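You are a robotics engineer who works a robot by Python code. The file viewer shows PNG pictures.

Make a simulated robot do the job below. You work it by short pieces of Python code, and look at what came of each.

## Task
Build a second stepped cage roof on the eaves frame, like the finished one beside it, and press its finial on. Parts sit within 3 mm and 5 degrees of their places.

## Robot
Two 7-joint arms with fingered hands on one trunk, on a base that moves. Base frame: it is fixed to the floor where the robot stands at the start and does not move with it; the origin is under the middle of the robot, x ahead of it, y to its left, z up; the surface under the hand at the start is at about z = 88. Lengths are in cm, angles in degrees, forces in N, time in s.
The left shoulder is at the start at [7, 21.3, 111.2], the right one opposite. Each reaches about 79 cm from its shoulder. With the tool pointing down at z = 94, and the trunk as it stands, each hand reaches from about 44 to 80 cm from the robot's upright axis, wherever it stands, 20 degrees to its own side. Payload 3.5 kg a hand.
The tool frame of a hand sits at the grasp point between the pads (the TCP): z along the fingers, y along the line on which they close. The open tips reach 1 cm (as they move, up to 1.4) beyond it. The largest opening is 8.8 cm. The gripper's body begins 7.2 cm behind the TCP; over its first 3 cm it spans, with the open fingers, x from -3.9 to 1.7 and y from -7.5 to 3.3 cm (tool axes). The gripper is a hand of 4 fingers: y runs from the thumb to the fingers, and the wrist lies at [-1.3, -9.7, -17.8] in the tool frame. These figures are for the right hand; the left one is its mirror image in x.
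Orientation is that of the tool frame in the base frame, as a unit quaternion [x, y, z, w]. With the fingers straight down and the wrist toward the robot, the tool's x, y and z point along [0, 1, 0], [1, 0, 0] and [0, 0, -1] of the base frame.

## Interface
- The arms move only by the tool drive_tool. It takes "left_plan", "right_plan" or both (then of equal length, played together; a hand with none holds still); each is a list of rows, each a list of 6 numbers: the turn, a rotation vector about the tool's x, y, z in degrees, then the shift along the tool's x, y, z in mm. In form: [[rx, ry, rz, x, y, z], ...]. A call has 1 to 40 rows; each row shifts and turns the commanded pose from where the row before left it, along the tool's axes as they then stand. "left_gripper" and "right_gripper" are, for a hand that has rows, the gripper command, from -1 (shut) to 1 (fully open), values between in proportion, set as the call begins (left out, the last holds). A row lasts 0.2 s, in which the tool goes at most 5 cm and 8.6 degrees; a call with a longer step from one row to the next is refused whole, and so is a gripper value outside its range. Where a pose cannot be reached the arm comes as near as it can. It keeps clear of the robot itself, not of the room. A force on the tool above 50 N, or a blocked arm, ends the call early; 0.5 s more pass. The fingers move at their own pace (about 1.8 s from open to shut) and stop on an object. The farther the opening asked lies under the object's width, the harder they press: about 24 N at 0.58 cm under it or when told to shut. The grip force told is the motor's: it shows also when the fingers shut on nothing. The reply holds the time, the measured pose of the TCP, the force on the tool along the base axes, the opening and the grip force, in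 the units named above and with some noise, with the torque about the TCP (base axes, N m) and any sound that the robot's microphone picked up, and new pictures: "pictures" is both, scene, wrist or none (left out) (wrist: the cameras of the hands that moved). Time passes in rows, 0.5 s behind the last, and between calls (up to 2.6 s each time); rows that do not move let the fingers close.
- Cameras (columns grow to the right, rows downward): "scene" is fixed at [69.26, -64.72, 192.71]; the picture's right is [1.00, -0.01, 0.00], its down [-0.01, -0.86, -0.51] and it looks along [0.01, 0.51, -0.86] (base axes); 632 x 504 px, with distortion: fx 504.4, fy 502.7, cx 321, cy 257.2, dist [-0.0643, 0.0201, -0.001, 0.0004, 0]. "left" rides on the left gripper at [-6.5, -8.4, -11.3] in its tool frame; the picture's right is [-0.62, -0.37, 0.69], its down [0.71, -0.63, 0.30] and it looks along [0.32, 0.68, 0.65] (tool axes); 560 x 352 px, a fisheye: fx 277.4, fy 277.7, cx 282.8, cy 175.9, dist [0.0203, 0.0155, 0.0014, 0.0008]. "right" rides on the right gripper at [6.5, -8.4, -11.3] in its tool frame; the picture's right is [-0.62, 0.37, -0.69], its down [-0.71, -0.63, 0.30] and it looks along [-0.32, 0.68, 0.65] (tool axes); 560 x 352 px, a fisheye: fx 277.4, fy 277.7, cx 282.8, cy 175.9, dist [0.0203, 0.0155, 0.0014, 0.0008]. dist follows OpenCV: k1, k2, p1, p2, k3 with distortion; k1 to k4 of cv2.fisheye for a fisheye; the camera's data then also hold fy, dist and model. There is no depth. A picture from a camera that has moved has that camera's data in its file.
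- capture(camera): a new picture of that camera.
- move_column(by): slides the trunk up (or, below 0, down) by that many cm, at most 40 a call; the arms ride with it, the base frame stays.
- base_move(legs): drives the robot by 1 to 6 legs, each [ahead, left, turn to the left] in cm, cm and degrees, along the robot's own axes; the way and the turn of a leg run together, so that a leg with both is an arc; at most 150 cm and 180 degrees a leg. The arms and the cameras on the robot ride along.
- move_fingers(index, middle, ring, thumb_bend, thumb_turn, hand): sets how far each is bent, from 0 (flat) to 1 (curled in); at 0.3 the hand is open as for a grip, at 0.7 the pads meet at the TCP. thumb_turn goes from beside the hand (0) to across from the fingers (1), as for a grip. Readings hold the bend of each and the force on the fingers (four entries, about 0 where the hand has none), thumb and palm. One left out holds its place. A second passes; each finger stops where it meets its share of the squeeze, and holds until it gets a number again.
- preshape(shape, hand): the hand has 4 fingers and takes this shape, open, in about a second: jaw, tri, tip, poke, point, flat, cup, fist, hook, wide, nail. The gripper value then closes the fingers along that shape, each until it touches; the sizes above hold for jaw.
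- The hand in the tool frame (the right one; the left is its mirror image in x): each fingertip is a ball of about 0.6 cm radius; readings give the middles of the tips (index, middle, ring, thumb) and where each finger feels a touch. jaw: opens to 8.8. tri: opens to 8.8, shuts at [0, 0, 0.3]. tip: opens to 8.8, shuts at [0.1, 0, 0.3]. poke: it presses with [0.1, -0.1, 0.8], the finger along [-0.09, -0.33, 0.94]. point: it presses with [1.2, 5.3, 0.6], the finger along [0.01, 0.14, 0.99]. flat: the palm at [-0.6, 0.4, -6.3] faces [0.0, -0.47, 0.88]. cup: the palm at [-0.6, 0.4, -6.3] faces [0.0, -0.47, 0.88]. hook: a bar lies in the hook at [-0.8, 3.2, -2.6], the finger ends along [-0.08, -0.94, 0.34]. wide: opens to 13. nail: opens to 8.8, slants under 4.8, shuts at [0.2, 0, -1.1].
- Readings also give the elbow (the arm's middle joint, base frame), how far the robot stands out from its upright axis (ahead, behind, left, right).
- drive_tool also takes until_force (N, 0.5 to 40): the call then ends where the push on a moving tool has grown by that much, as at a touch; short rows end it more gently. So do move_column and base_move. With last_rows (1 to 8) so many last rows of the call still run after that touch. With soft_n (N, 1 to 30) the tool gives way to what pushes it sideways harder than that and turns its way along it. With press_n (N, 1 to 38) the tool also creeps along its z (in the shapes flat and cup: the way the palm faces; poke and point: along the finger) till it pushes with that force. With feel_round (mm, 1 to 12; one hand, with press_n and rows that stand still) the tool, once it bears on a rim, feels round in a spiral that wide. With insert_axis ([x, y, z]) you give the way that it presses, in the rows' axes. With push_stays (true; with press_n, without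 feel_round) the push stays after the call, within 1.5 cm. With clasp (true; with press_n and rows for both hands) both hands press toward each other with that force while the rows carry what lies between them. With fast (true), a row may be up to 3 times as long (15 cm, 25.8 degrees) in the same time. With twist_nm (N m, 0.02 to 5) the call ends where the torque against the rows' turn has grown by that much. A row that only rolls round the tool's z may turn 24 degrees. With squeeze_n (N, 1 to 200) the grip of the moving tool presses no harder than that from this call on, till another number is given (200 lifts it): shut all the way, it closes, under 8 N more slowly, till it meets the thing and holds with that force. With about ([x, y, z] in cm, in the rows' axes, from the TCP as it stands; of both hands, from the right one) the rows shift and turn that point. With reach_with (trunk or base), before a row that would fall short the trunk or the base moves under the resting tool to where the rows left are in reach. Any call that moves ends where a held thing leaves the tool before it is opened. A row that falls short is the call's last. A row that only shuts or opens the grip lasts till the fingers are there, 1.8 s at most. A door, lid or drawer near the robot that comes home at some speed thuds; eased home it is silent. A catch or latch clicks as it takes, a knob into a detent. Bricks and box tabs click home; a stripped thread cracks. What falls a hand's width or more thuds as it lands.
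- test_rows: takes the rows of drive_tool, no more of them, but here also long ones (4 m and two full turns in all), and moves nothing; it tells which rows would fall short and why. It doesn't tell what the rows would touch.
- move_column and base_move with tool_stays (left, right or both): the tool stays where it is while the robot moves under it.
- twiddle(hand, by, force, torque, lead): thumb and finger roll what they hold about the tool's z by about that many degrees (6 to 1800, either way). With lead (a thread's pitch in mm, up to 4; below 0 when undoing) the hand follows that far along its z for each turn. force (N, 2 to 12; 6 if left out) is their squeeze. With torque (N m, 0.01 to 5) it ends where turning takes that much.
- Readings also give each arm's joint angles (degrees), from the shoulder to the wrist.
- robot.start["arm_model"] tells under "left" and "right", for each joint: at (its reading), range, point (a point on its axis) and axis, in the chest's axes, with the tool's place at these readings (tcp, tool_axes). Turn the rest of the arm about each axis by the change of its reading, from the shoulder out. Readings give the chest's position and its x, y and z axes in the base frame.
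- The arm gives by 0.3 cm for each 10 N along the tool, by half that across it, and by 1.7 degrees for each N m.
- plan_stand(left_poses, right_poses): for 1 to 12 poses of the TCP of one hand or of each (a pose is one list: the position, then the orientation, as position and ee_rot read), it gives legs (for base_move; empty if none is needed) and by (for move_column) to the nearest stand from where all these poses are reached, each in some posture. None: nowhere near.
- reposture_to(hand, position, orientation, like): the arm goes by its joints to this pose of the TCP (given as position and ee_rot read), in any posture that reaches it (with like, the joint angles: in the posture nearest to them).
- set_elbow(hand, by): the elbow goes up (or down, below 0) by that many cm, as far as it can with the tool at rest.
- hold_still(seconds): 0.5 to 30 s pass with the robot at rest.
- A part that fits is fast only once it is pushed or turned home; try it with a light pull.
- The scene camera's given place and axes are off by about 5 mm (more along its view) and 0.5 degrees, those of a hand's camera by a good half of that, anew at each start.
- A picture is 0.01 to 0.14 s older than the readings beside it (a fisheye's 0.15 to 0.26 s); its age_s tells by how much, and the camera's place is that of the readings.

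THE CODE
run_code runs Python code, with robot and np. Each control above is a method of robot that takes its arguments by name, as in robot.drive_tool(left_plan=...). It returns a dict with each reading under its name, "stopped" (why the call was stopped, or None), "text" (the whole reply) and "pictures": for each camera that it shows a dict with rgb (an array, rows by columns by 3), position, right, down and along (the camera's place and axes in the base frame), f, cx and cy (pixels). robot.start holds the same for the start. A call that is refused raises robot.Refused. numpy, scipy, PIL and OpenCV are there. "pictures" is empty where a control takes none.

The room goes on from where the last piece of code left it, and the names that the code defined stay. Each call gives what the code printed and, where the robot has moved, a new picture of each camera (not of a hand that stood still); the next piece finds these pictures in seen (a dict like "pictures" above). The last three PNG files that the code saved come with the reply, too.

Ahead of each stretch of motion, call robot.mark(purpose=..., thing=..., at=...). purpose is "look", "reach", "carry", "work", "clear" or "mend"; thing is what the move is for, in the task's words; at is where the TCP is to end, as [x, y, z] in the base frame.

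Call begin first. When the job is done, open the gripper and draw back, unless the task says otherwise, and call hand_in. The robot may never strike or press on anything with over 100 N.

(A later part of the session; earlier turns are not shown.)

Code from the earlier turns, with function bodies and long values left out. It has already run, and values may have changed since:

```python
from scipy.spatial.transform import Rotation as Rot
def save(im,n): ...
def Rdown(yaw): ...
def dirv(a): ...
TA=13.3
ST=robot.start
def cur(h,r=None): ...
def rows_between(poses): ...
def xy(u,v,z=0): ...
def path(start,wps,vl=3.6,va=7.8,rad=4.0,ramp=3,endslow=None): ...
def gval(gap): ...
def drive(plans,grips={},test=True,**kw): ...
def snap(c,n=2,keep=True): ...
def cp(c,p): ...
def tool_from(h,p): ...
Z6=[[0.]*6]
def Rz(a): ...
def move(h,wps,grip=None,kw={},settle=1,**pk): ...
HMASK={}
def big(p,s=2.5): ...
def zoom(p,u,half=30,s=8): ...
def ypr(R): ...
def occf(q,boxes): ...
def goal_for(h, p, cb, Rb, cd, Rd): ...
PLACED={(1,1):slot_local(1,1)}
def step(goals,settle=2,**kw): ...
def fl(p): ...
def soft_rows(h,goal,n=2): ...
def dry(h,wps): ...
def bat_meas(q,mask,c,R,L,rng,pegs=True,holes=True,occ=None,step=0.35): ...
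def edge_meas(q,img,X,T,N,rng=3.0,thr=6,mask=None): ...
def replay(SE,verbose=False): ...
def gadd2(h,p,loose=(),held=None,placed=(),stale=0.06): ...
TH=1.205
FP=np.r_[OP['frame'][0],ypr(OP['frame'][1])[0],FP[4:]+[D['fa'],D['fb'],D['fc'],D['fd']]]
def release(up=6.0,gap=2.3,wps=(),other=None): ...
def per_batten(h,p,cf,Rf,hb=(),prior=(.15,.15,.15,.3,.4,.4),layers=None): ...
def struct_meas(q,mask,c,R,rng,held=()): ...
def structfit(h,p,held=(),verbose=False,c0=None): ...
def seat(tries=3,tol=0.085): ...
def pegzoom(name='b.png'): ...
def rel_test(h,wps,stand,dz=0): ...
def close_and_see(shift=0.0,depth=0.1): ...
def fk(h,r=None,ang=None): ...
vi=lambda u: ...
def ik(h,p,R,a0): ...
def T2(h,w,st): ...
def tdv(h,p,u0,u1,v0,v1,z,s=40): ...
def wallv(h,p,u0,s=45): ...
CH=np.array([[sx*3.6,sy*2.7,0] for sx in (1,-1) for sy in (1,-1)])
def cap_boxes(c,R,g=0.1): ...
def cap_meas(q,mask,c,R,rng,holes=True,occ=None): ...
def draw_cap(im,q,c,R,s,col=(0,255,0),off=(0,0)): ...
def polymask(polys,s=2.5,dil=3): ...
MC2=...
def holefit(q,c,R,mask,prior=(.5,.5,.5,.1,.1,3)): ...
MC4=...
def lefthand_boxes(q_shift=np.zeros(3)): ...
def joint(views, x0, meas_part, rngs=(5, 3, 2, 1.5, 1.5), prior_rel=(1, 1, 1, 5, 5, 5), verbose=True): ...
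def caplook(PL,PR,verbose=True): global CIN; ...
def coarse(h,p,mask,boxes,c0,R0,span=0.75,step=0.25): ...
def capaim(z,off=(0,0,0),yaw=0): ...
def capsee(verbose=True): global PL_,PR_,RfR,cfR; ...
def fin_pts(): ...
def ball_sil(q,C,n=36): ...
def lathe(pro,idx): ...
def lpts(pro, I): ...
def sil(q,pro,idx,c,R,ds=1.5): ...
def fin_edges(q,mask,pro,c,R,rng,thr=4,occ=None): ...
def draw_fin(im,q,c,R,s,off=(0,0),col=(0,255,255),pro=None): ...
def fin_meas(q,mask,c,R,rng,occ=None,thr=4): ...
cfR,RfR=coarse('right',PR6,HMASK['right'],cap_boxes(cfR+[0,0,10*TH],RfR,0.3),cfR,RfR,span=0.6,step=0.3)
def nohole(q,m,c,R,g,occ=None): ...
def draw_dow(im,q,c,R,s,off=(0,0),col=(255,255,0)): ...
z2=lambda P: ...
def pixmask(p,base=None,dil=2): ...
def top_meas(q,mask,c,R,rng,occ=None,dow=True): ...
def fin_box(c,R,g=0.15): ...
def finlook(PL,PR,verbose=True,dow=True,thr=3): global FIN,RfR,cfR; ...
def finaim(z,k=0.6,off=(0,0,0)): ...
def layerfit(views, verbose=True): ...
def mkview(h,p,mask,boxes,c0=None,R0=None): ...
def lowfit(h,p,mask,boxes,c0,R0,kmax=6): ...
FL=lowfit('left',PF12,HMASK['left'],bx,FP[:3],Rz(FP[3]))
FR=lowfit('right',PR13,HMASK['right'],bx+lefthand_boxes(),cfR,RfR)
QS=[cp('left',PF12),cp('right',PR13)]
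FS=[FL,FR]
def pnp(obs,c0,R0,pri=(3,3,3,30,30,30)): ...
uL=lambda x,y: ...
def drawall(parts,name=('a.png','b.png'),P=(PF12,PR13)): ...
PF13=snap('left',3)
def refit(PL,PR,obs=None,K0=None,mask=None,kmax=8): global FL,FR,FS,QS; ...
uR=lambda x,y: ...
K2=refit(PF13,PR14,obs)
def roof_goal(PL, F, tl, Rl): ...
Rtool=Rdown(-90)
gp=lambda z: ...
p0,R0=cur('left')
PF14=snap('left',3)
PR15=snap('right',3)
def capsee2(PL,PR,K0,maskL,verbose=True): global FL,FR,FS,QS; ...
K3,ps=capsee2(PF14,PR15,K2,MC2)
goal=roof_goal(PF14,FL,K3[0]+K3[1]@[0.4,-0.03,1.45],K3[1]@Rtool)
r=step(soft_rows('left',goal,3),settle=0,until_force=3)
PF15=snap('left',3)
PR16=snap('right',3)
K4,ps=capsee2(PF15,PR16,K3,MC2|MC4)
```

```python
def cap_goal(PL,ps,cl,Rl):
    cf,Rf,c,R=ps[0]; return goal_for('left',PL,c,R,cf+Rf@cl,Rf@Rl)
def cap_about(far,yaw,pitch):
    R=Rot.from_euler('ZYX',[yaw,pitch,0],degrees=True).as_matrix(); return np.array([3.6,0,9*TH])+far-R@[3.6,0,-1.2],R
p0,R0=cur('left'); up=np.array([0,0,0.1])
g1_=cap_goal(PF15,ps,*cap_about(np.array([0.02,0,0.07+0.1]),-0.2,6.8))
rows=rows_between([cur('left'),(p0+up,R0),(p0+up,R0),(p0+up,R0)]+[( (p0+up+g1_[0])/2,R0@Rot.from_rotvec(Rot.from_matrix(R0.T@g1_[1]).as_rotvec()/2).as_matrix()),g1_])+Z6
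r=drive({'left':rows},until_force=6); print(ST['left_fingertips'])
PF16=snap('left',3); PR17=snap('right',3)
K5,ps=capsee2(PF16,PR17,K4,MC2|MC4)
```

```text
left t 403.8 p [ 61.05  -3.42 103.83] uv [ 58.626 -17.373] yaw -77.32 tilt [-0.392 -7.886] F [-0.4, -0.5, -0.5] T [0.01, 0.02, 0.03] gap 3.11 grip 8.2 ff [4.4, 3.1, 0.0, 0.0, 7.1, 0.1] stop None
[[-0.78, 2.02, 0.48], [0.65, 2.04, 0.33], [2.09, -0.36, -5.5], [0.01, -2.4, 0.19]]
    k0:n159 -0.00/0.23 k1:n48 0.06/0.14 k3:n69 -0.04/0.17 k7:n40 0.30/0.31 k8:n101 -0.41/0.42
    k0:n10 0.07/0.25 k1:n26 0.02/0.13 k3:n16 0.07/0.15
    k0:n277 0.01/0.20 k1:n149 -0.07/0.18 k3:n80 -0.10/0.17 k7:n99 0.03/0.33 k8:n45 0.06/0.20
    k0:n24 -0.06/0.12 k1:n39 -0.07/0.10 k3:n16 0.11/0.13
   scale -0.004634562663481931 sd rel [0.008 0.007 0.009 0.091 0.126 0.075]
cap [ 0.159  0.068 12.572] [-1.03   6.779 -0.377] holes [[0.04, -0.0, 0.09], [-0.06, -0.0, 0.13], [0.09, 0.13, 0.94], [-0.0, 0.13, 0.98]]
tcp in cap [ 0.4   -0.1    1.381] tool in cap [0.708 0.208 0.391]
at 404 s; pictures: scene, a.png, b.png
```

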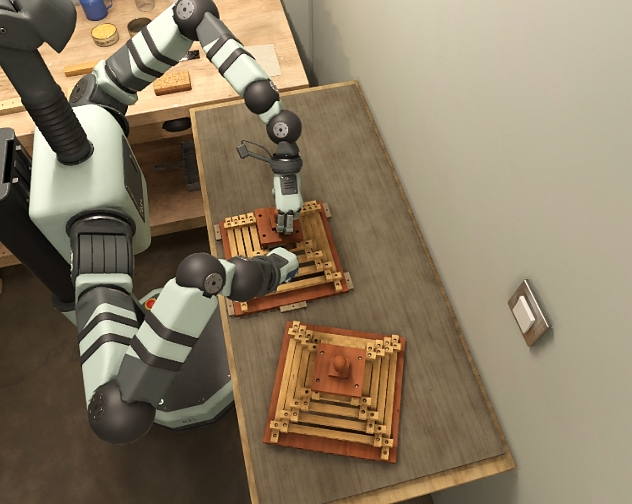

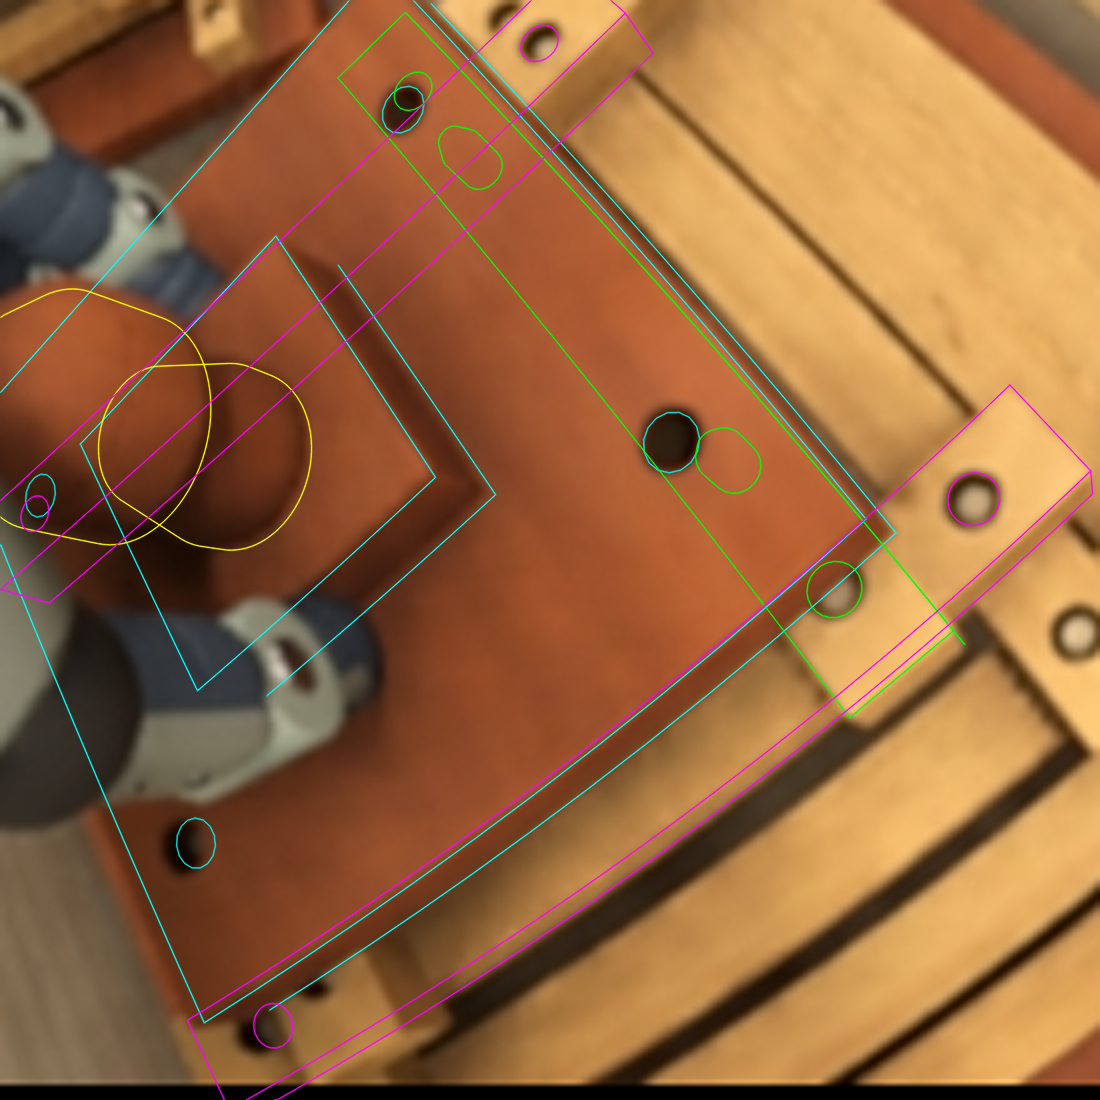

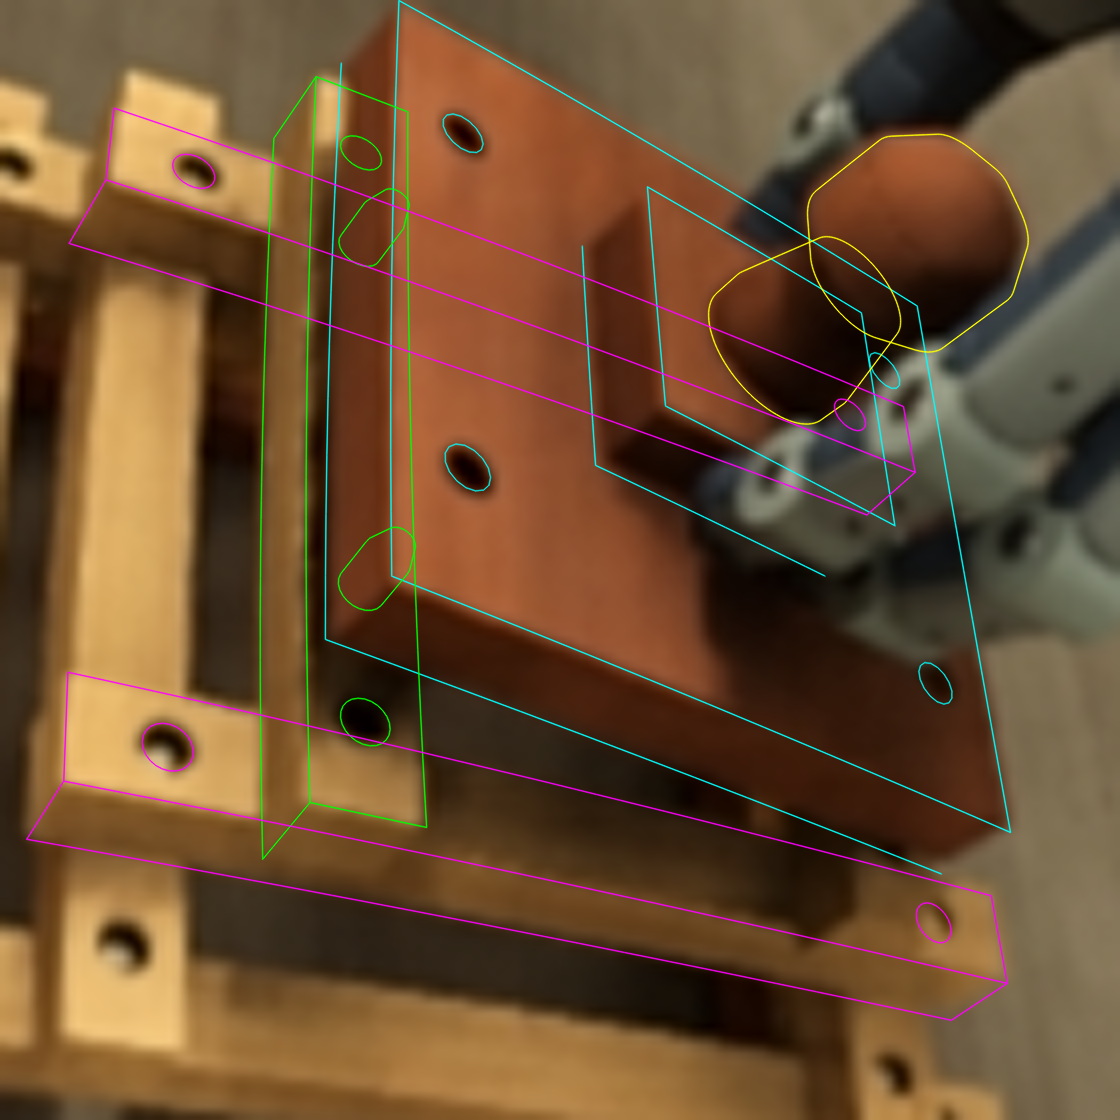

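```python
gs=[cap_goal(PF16,ps,*cap_about(np.array([0.0,-0.02,z]),yw,pt)) for z,yw,pt in ((0.12,-0.2,6.8),(0.1,0.4,6.3),(0.08,0.4,5.3),(0.05,0.3,4.0),(0.02,0.1,2.6),(0.0,0.0,1.2),(-0.04,0,0))]
r=drive({'left':rows_between([cur('left')]+gs)+Z6},until_force=4.5); print(ST['left_fingertips'])
PF17=snap('left',3); PR18=snap('right',3)
K0=cap_about(np.zeros(3),0,0) if not r['stopped'] else K5
K6,ps=capsee2(PF17,PR18,K0,MC2|MC4)
```

```text
left t 406.0 p [ 60.76  -3.52 103.44] uv [ 58.321 -17.403] yaw -75.98 tilt [-0.215 -1.066] F [-0.6, -0.3, 2.0] T [-0.04, 0.0, -0.03] gap 2.72 grip 7.9 ff [3.6, 2.9, 0.1, 0.0, 6.2, 0.1] stop None
[[-0.71, 1.73, 0.31], [0.74, 1.9, 0.24], [2.12, -0.29, -5.45], [0.0, -2.01, 0.16]]
    k0:n206 0.04/0.21 k1:n65 0.24/0.25 k3:n58 -0.05/0.18 k7:n35 0.33/0.34 k8:n106 -0.33/0.34
    k0:n17 0.14/0.15 k1:n21 0.09/0.16 k3:n16 0.03/0.14
    k0:n270 0.00/0.21 k1:n148 -0.10/0.18 k3:n80 -0.09/0.20 k7:n99 -0.01/0.30 k8:n44 0.02/0.15
    k0:n23 -0.29/0.29 k1:n41 -0.06/0.09 k3:n16 0.26/0.26
   scale -0.0017703235659020005 sd rel [0.008 0.007 0.01  0.091 0.127 0.088]
cap [ 0.017 -0.067 12.111] [-0.652 -1.061  0.001] holes [[0.07, -0.11, 0.13], [0.01, -0.11, 0.13], [0.07, -0.03, -0.0], [0.01, -0.03, -0.0]]
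tcp in cap [ 0.408 -0.061  1.381] tool in cap [1.684 0.978 0.287]
at 406 s; pictures: scene, left, a.png, b.png
```

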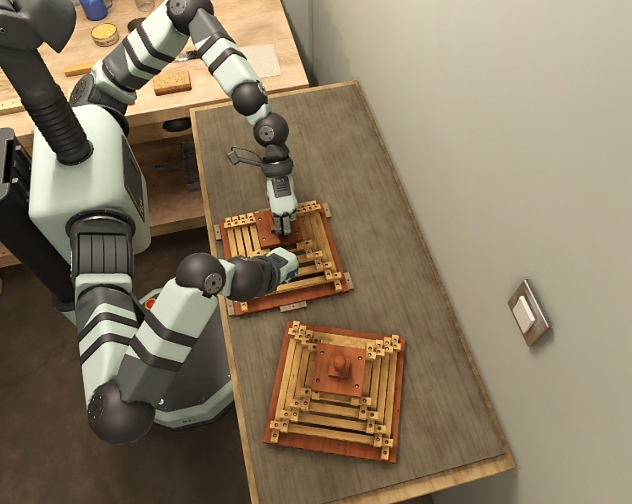

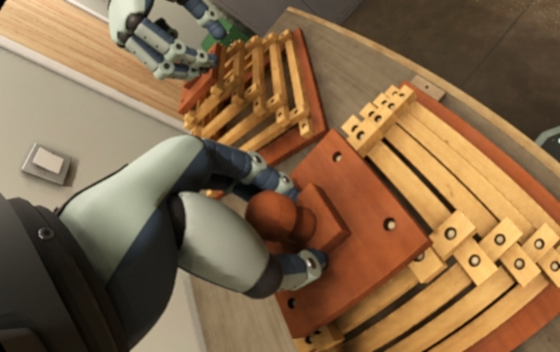

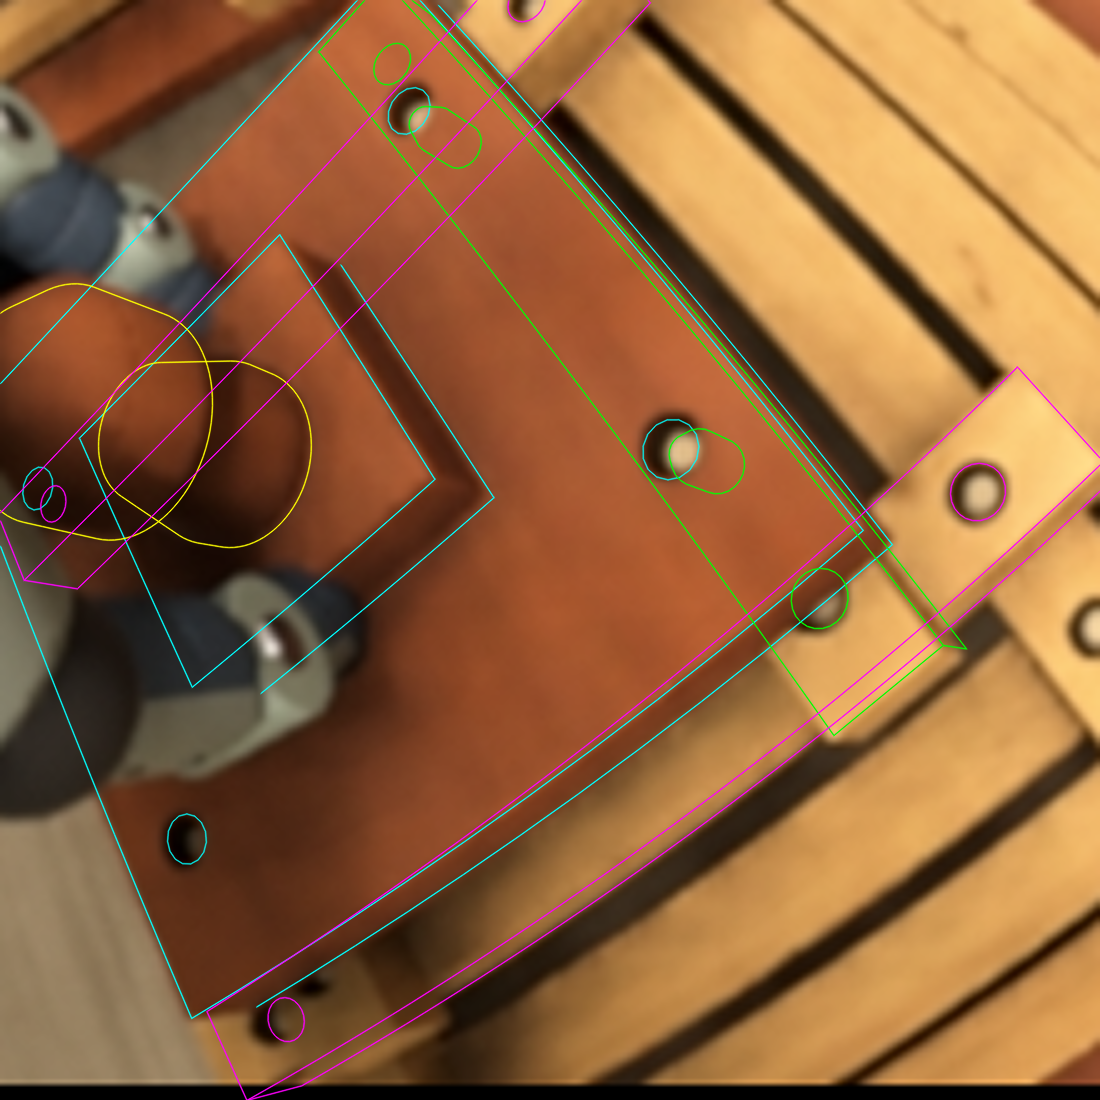

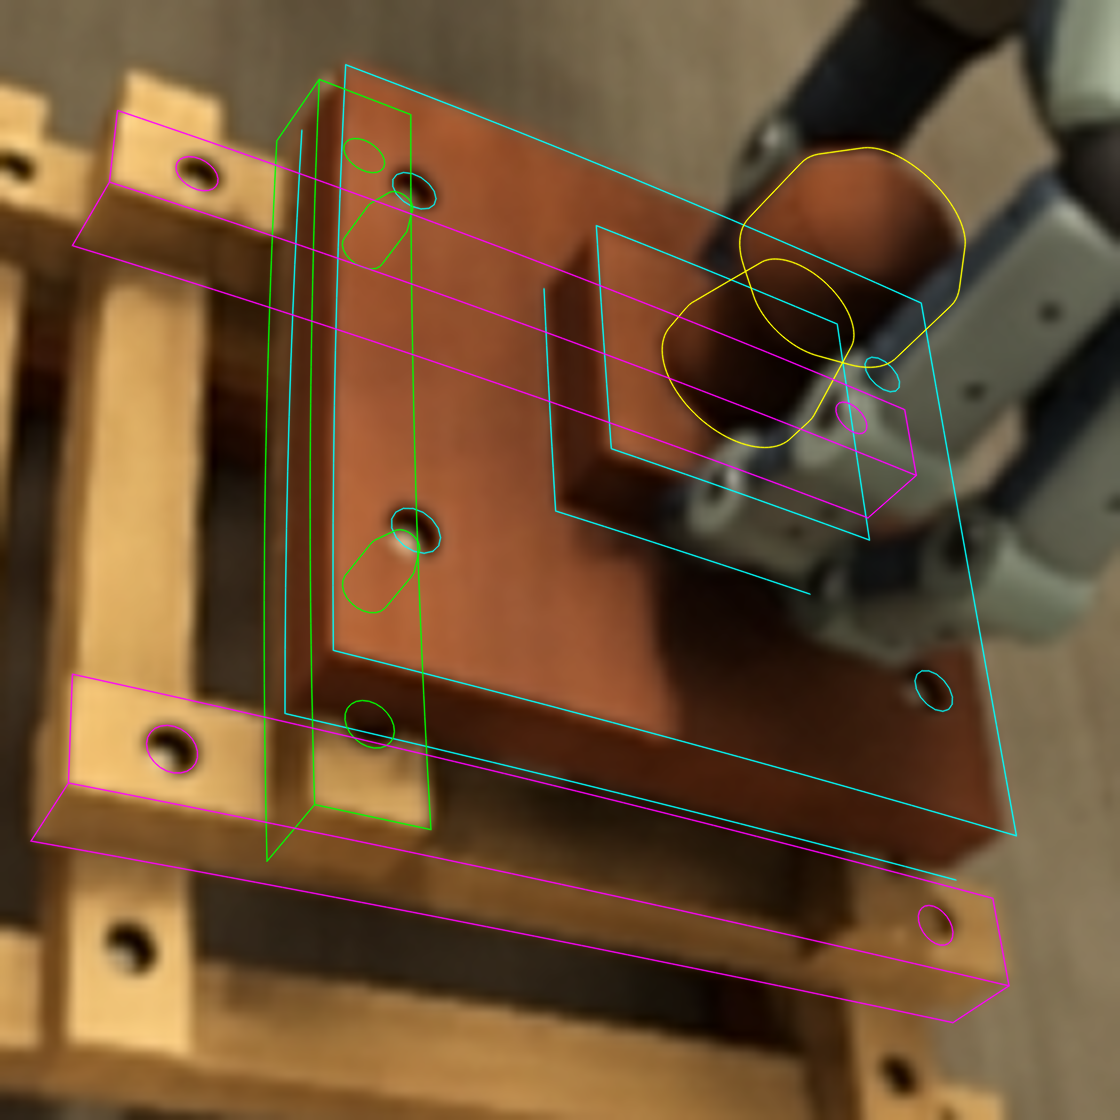

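```python
K6,ps=capsee2(PF17,PR18,(np.array([-0.03,0.03,12.03]),Rz(-0.4)),MC2|MC4)
VL=('left',PF17,HMASK['left']|MC2|MC4,[],*FL); VR=('right',PR18,HMASK['right']|pixmask(PR18,dil=1),lefthand_boxes(),*FR)
layerfit([VL,VR]); layerfit([VL,VR],usecap=False)
```

```text
k0:n206 0.04/0.21 k1:n65 0.24/0.25 k3:n58 -0.05/0.18 k7:n35 0.33/0.34 k8:n106 -0.33/0.34
    k0:n17 0.14/0.15 k1:n21 0.09/0.16 k3:n16 0.03/0.14
    k0:n270 0.00/0.21 k1:n148 -0.10/0.18 k3:n80 -0.09/0.21 k7:n99 -0.01/0.30 k8:n44 0.02/0.15
    k0:n23 -0.29/0.29 k1:n41 -0.06/0.09 k3:n16 0.26/0.26
   scale -0.0017684476071530692 sd rel [0.008 0.007 0.01  0.091 0.127 0.088]
cap [ 0.017 -0.067 12.111] [-0.652 -1.061  0.001] holes [[0.07, -0.11, 0.13], [0.01, -0.11, 0.13], [0.07, -0.03, -0.0], [0.01, -0.03, -0.0]]
tcp in cap [ 0.408 -0.061  1.381] tool in cap [1.684 0.978 0.287]
u   [0.04 0.08 0.1  0.08 0.12 0.13 0.15 0.19 0.18 0.19] 
v   [0.04 0.08 0.06 0.11 0.13 0.16 0.18 0.21 0.23 0.18] 
yaw [-0.09  0.01 -0.13  0.02  0.03  0.01 -0.01 -0.03 -0.05 -0.29] pitch -0.0051 sd top [0.013 0.016 0.084] [[35, 45, 27, 39, 53, 41, 42, 51, 22, 9, 59], [100, 59, 73, 55, 78, 52, 67, 64, 33, 12, 66]]
   frame poses [(array([ 0.027, -0.121, -0.037]), array([13.12 ,  0.34 , -0.022])), (array([0.173, 0.151, 0.023]), array([13.054,  0.175, -0.071]))]
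u   [0.05 0.09 0.13 0.11 0.15 0.16 0.19 0.24 0.24 0.24] 
v   [0.05 0.1  0.09 0.14 0.16 0.19 0.24 0.27 0.3  0.3 ] 
yaw [-0.06 -0.01 -0.09  0.    0.04 -0.    0.07  0.09  0.24  0.24] pitch -0.0039 sd top [0.054 0.054 0.32 ] [[35, 45, 27, 39, 53, 41, 42, 51, 22, 9], [100, 59, 73, 55, 78, 52, 67, 64, 33, 12]]
   frame poses [(array([ 0.03 , -0.139,  0.017]), array([13.102,  0.108,  0.072])), (array([ 0.176,  0.165, -0.003]), array([13.013, -0.103,  0.147]))]
at 406 s; pictures: a.png, b.png
```

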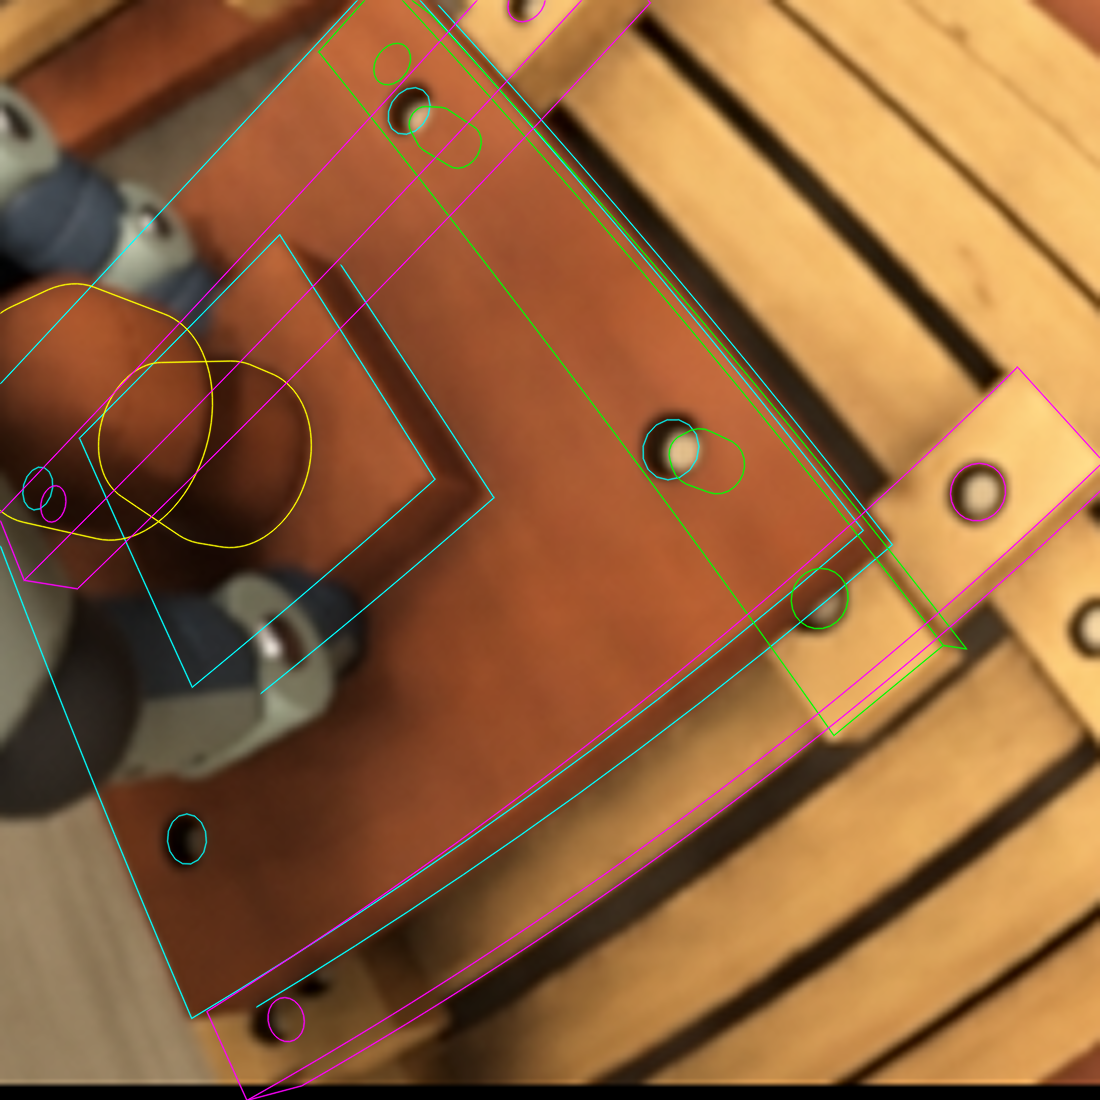

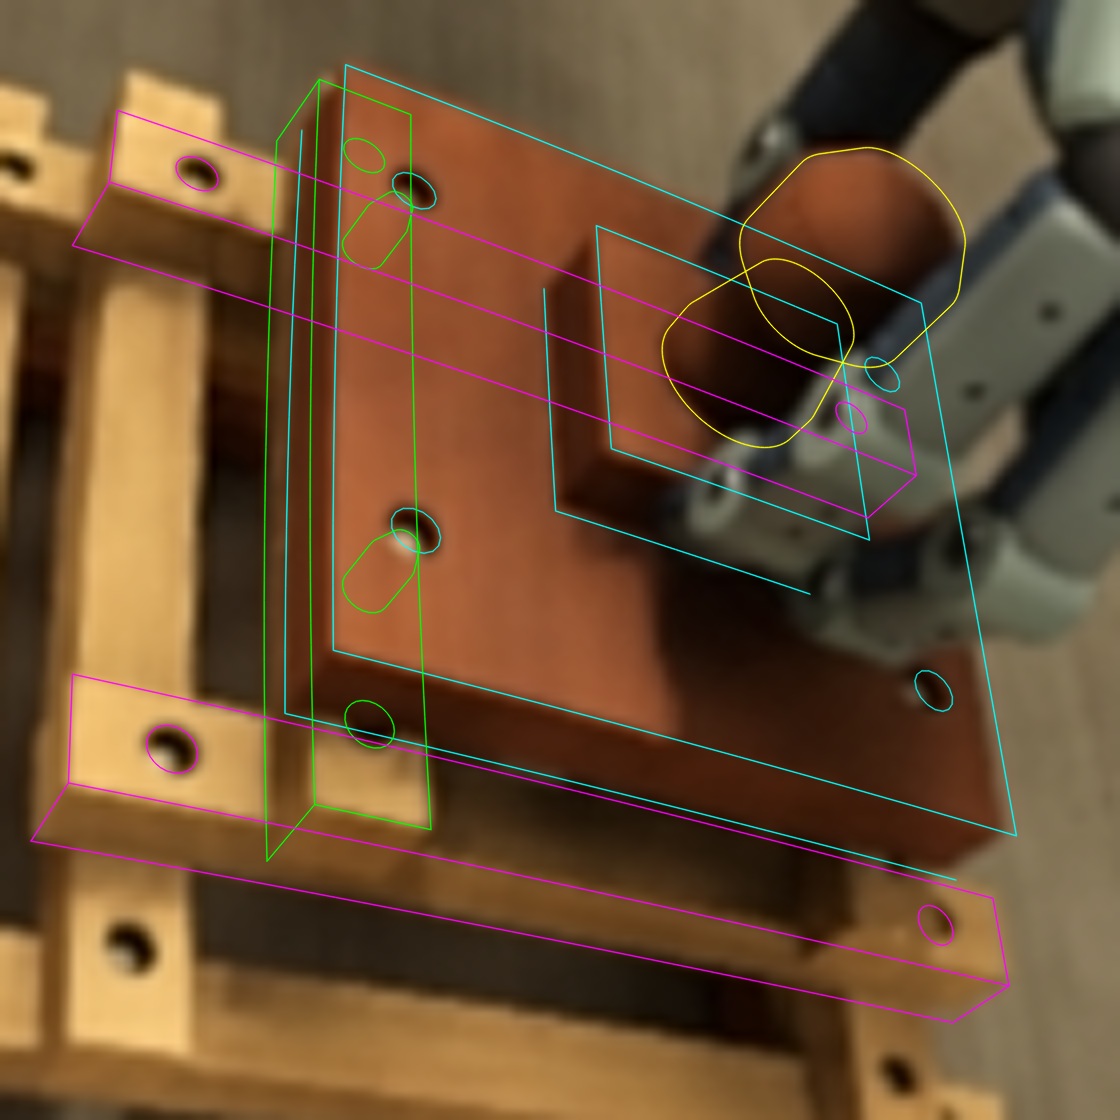

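```python
p0,R0=cur('left'); d=-0.26*dirv(TA)-0.28*dirv(TA+90)+[0,0,0.03]
robot.mark(purpose='mend',thing='roof top: centre it over the eaves frame within the pegs\' play',at=fl(p0+d))
r=drive({'left':rows_between([cur('left')]+[(p0+f*d,R0) for f in (0.3,0.65,1)])+Z6},until_force=5,squeeze_n=5); print(ST['left_fingertips'])
PF18=snap('left',3); PR19=snap('right',3)
K7,ps=capsee2(PF18,PR19,(np.array([-0.1,-0.1,12.05]),Rz(-0.4)),MC2|MC4,verbose=False)
VL=('left',PF18,HMASK['left']|MC2|MC4,[],*FL); VR=('right',PR19,HMASK['right'],lefthand_boxes(),*FR)
layerfit([VL,VR]); layerfit([VL,VR],usecap=False)
```

```text
left t 407.0 p [ 60.63  -3.81 103.31] uv [ 58.127 -17.656] yaw -75.75 tilt [-0.199 -1.18 ] F [1.0, 1.2, 2.5] T [0.0, 0.03, 0.0] gap 2.61 grip 5.3 ff [2.7, 2.0, 0.0, 0.1, 5.2, 0.1] stop None
[[-0.71, 1.53, 0.32], [0.66, 1.78, 0.24], [2.12, -0.29, -5.45], [0.03, -2.04, 0.19]]
cap [-0.051 -0.103 12.104] [-0.591 -1.085 -0.099] holes [[-0.0, -0.14, 0.12], [-0.06, -0.14, 0.13], [0.0, -0.07, -0.01], [-0.06, -0.07, -0.0]]
tcp in cap [ 0.313 -0.154  1.304] tool in cap [1.737 1.187 0.284]
u   [0.05 0.08 0.13 0.1  0.13 0.14 0.16 0.18 0.14 0.12] 
v   [0.05 0.09 0.08 0.12 0.15 0.17 0.19 0.19 0.19 0.13] 
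yaw [-0.09 -0.04 -0.12  0.    0.02  0.02 -0.05 -0.2  -0.23 -0.4 ] pitch -0.0079 sd top [0.013 0.015 0.083] [[35, 45, 26, 40, 53, 41, 43, 51, 24, 10, 67], [100, 59, 74, 56, 77, 52, 67, 64, 33, 12, 64]]
   frame poses [(array([ 0.125, -0.208,  0.056]), array([13.106,  0.296, -0.047])), (array([0.173, 0.145, 0.011]), array([13.069,  0.102,  0.004]))]
u   [0.05 0.1  0.15 0.12 0.15 0.17 0.19 0.22 0.18 0.18] 
v   [0.06 0.1  0.1  0.14 0.18 0.2  0.23 0.23 0.24 0.24] 
yaw [-0.07 -0.06 -0.1  -0.02  0.03  0.    0.01 -0.16 -0.04 -0.04] pitch -0.0063 sd top [0.053 0.054 0.318] [[35, 45, 26, 40, 53, 41, 43, 51, 24, 10], [100, 59, 74, 56, 77, 52, 67, 64, 33, 12]]
   frame poses [(array([ 0.126, -0.224,  0.089]), array([13.098,  0.133, -0.004])), (array([ 0.175,  0.157, -0.011]), array([13.04 , -0.118,  0.177]))]
at 407 s; pictures: scene, a.png, b.png
```

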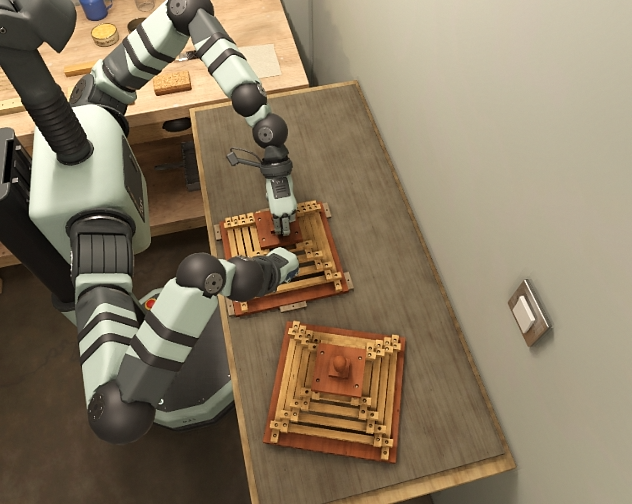

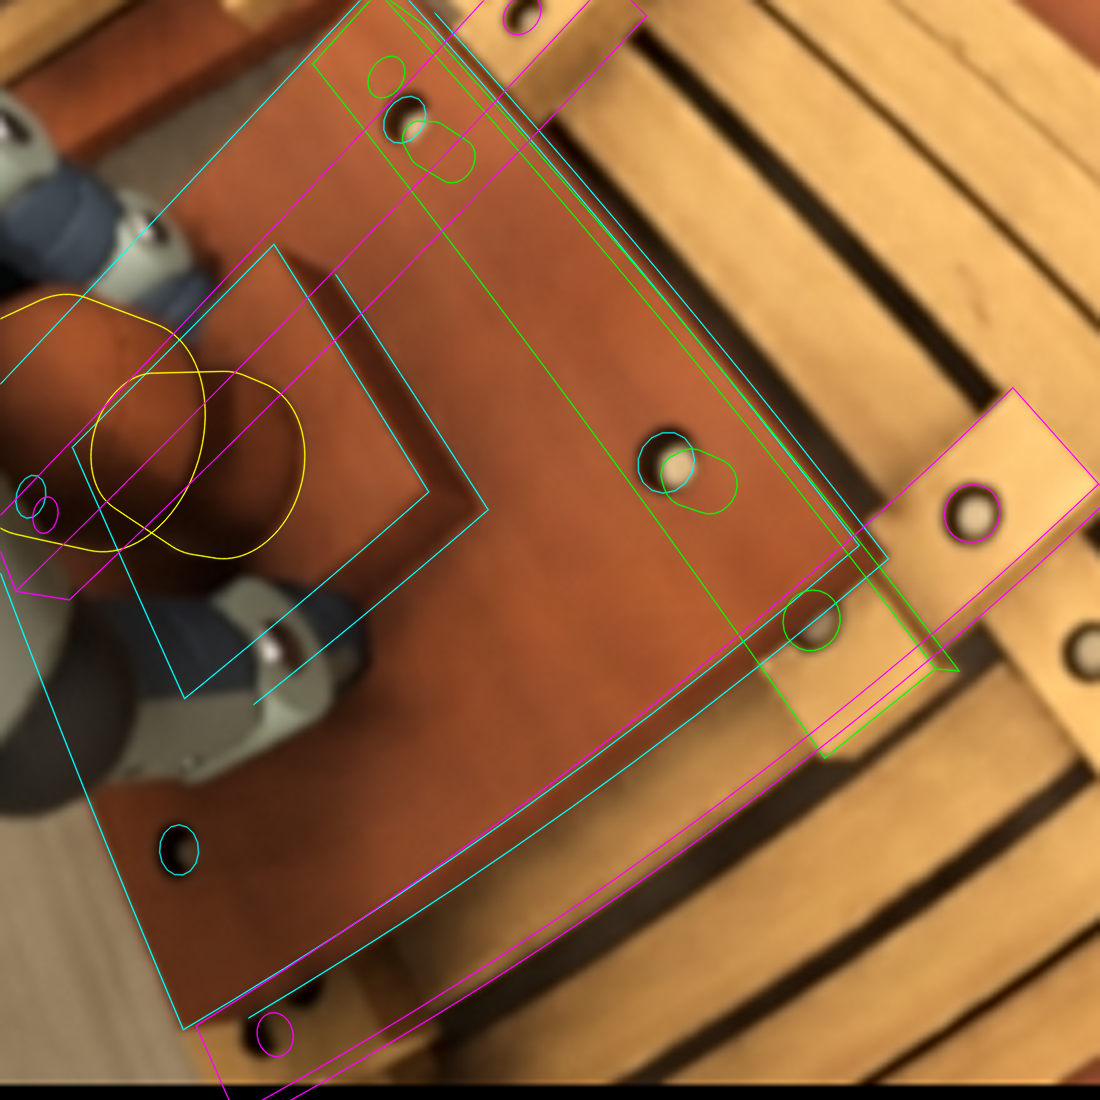

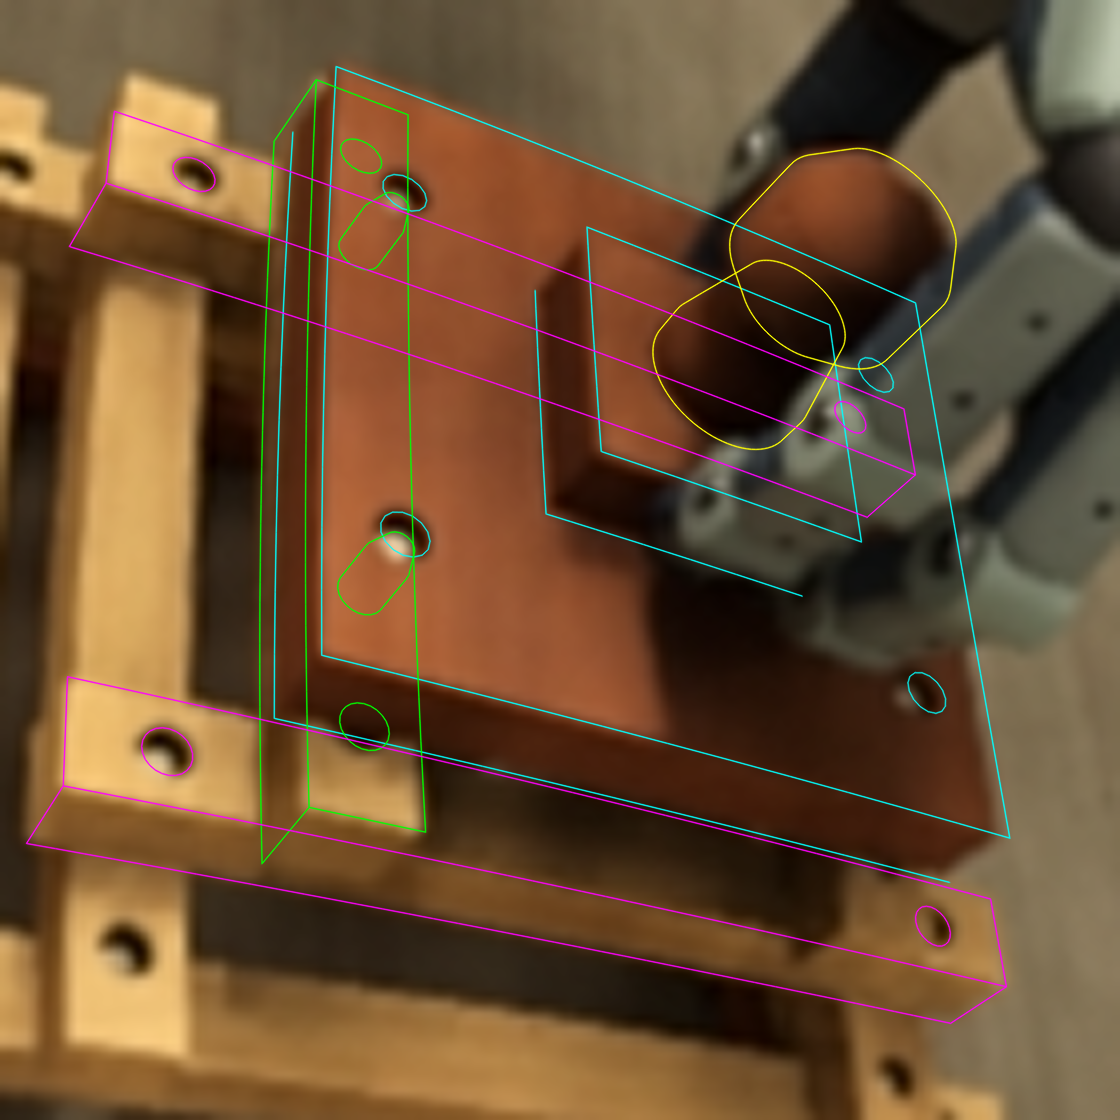

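```python
p0,R0=cur('left'); d=-0.24*dirv(TA)-0.26*dirv(TA+90)
r=drive({'left':rows_between([cur('left')]+[(p0+f*d,R0) for f in (0.3,0.65,1)])+Z6},until_force=4); print(ST['left_fingertips'])
PF19=snap('left',3); PR20=snap('right',3)
K8,ps=capsee2(PF19,PR20,(np.array([-0.15,-0.15,12.05]),Rz(-0.4)),MC2|MC4,verbose=False)
VL=('left',PF19,HMASK['left']|MC2|MC4,[],*FL); VR=('right',PR20,HMASK['right'],lefthand_boxes(),*FR)
layerfit([VL,VR]); layerfit([VL,VR],usecap=False)
```

```text
left t 408.2 p [ 60.56  -3.97 103.46] uv [ 58.022 -17.795] yaw -75.98 tilt [-0.215 -1.066] F [0.3, -0.9, 2.4] T [0.01, 0.02, 0.05] gap 2.46 grip 4.5 ff [2.8, 2.6, 0.1, 0.1, 5.0, 0.0] stop stopped in row 3 (left hand): the force on the tool changed by as much as was asked; the commanded pose now lies on the row's line, as far along as the tool got
[[-0.71, 1.53, 0.32], [0.64, 1.72, 0.36], [2.16, -0.44, -5.34], [0.03, -2.24, 0.24]]
cap [-0.099 -0.095 12.01 ] [-0.02   0.057 -0.028] holes [[-0.1, -0.1, -0.04], [-0.1, -0.1, -0.04], [-0.1, -0.09, -0.03], [-0.1, -0.09, -0.03]]
tcp in cap [ 0.262 -0.265  1.243] tool in cap [ 1.164  0.868 -0.389]
u   [0.05 0.08 0.14 0.1  0.12 0.13 0.1  0.08 0.04 0.02] 
v   [ 0.03  0.09  0.08  0.12  0.13  0.09  0.05  0.01 -0.   -0.03] 
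yaw [-0.09 -0.    0.03  0.03 -0.05 -0.14 -0.19 -0.28 -0.21 -0.16] pitch -0.0073 sd top [0.014 0.016 0.085] [[34, 45, 24, 41, 48, 59, 43, 56, 24, 8, 62], [99, 59, 74, 56, 74, 51, 66, 65, 33, 12, 63]]
   frame poses [(array([ 0.018, -0.089,  0.072]), array([13.079,  0.211,  0.186])), (array([0.15 , 0.175, 0.031]), array([13.064,  0.136, -0.027]))]
u   [0.05 0.1  0.16 0.12 0.14 0.16 0.14 0.12 0.08 0.08] 
v   [0.04 0.1  0.1  0.14 0.16 0.12 0.09 0.06 0.06 0.06] 
yaw [-0.07 -0.03  0.02  0.01 -0.04 -0.16 -0.14 -0.19 -0.   -0.  ] pitch -0.0059 sd top [0.053 0.056 0.319] [[34, 45, 24, 41, 48, 59, 43, 56, 24, 8], [99, 59, 74, 56, 74, 51, 66, 65, 33, 12]]
   frame poses [(array([ 0.019, -0.107,  0.109]), array([13.068,  0.017,  0.244])), (array([0.153, 0.186, 0.009]), array([13.029, -0.099,  0.158]))]
at 408 s; pictures: scene, a.png, b.png
```

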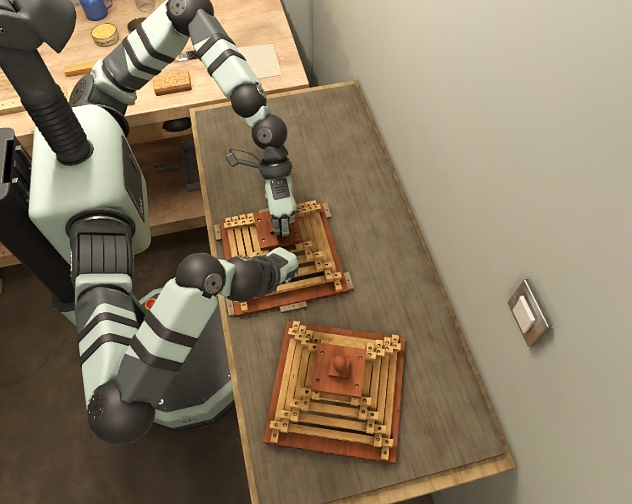

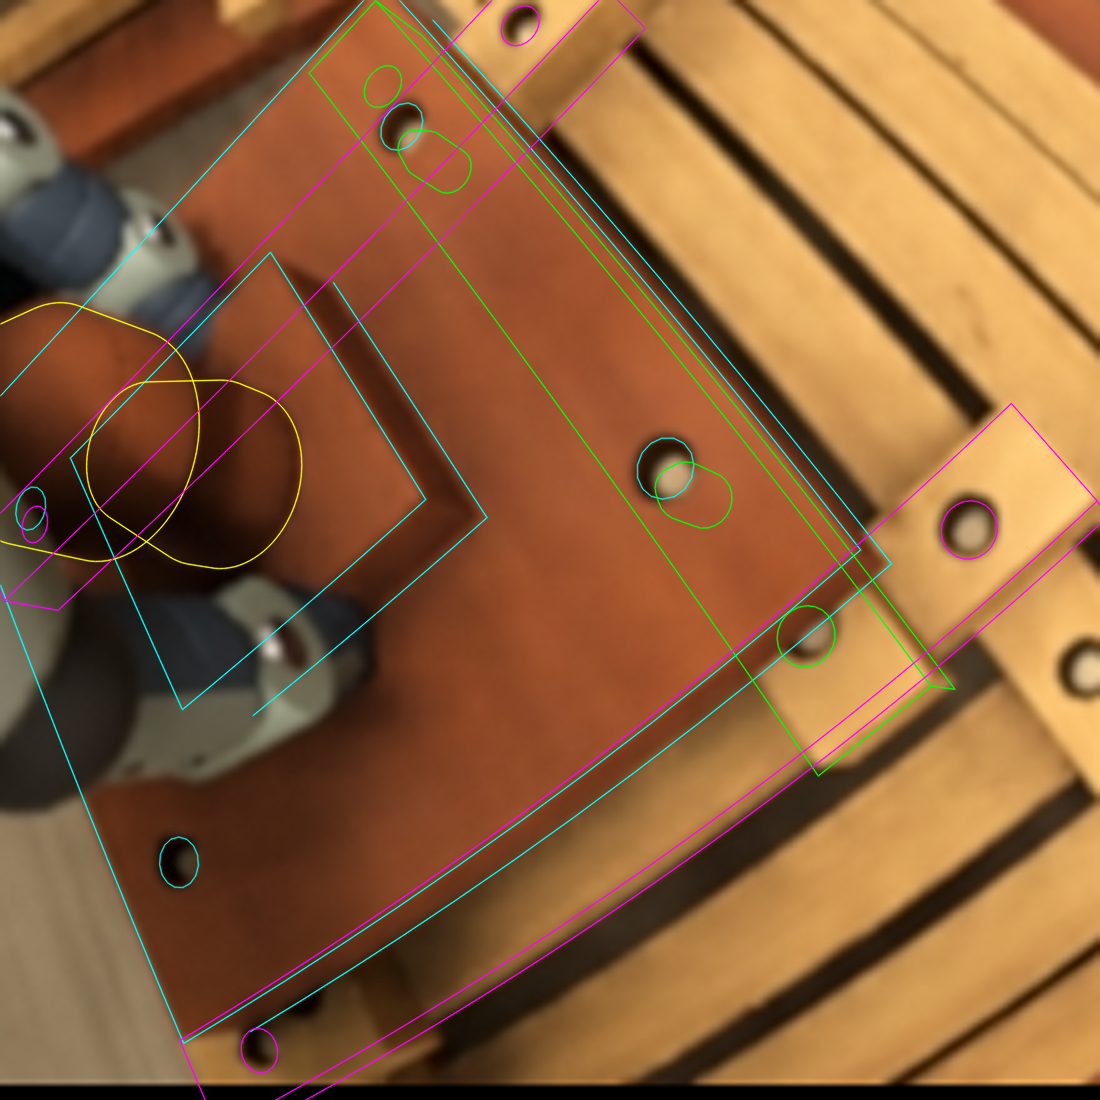

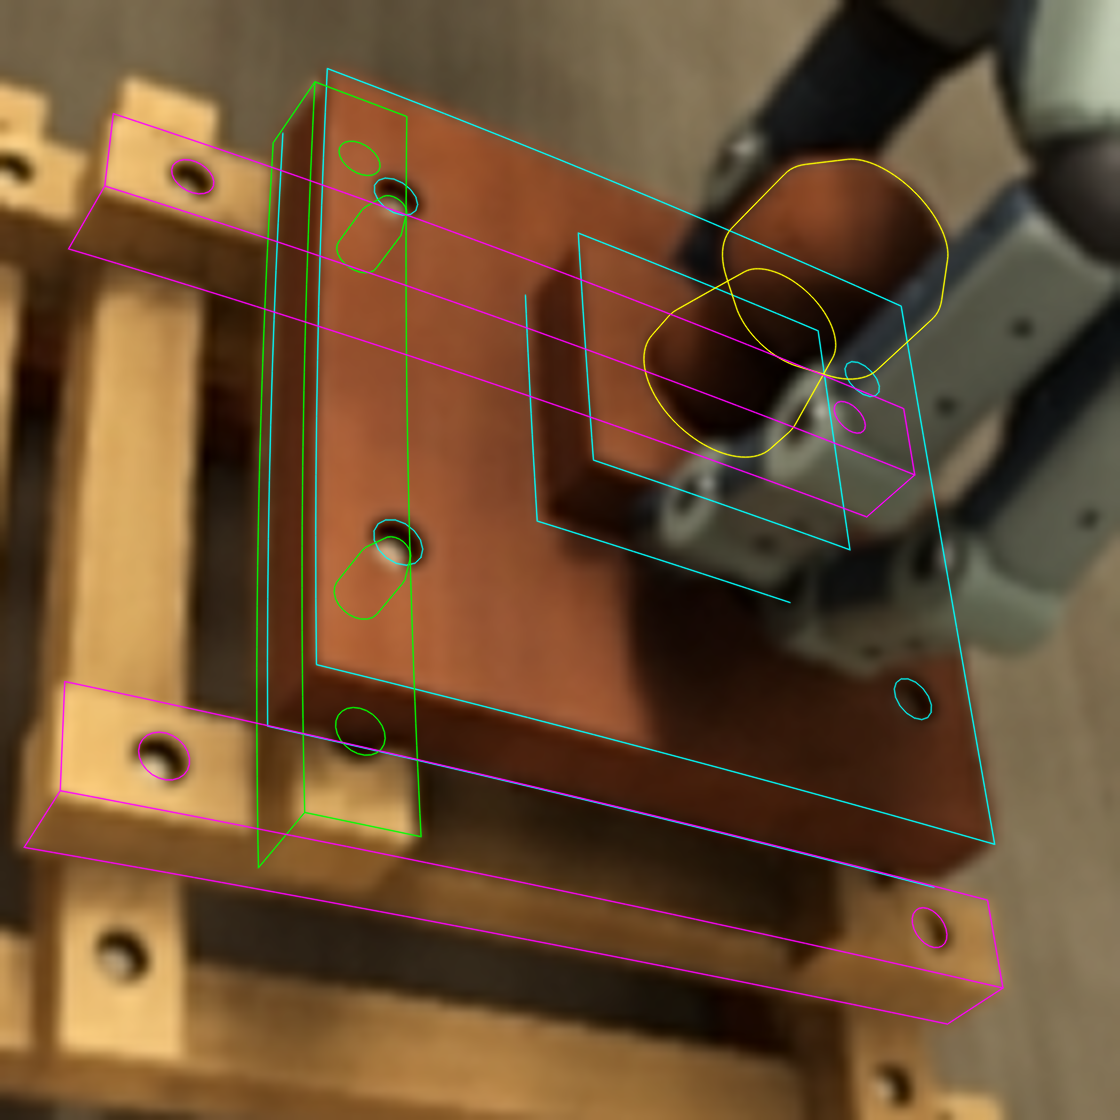

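```python
p0,R0=cur('left'); endL=(xy(55,6,113),Rdown(-70))
robot.mark(purpose='clear',thing='finished roof',at=fl(endL[0]))
drive({'left':rows_between([cur('left'),(p0+[0,0,0.15],R0),(p0+[0,0,0.4],R0),(p0+[0,0,0.6],R0)])},{'left':gval(5.6)},test=False)
print(ST['left_fingertips'])
if ST['left_finger_gap']>4.6:
    p1,R1=cur('left')
    drive({'left':path(cur('left'),[(p1+[0,0,8.5]+0.3*dirv(TA),R1),endL],rad=3.0,ramp=4)+Z6})
PE_L=snap('left',4); PE_R=snap('right',4); PE_S=snap('scene',4)
save(big(PE_L),'a.png'); save(zoom(PE_R,(170,105),125,4)[0],'b.png')
```

```text
left t 409.2 p [ 60.58  -3.83 103.95] uv [ 58.074 -17.664] yaw -75.98 tilt [-0.215 -1.066] F [-0.5, 0.9, -0.6] T [0.01, 0.0, -0.04] gap 3.46 grip 0.0 ff [0.0, 0.0, 0.0, 0.0, 0.1, 0.1] stop None
[[-0.81, 2.28, 0.42], [0.73, 2.28, 0.32], [2.13, -0.47, -5.24], [-0.03, -2.68, 0.26]]
at 409 s; pictures: scene, left, a.png, b.png
```

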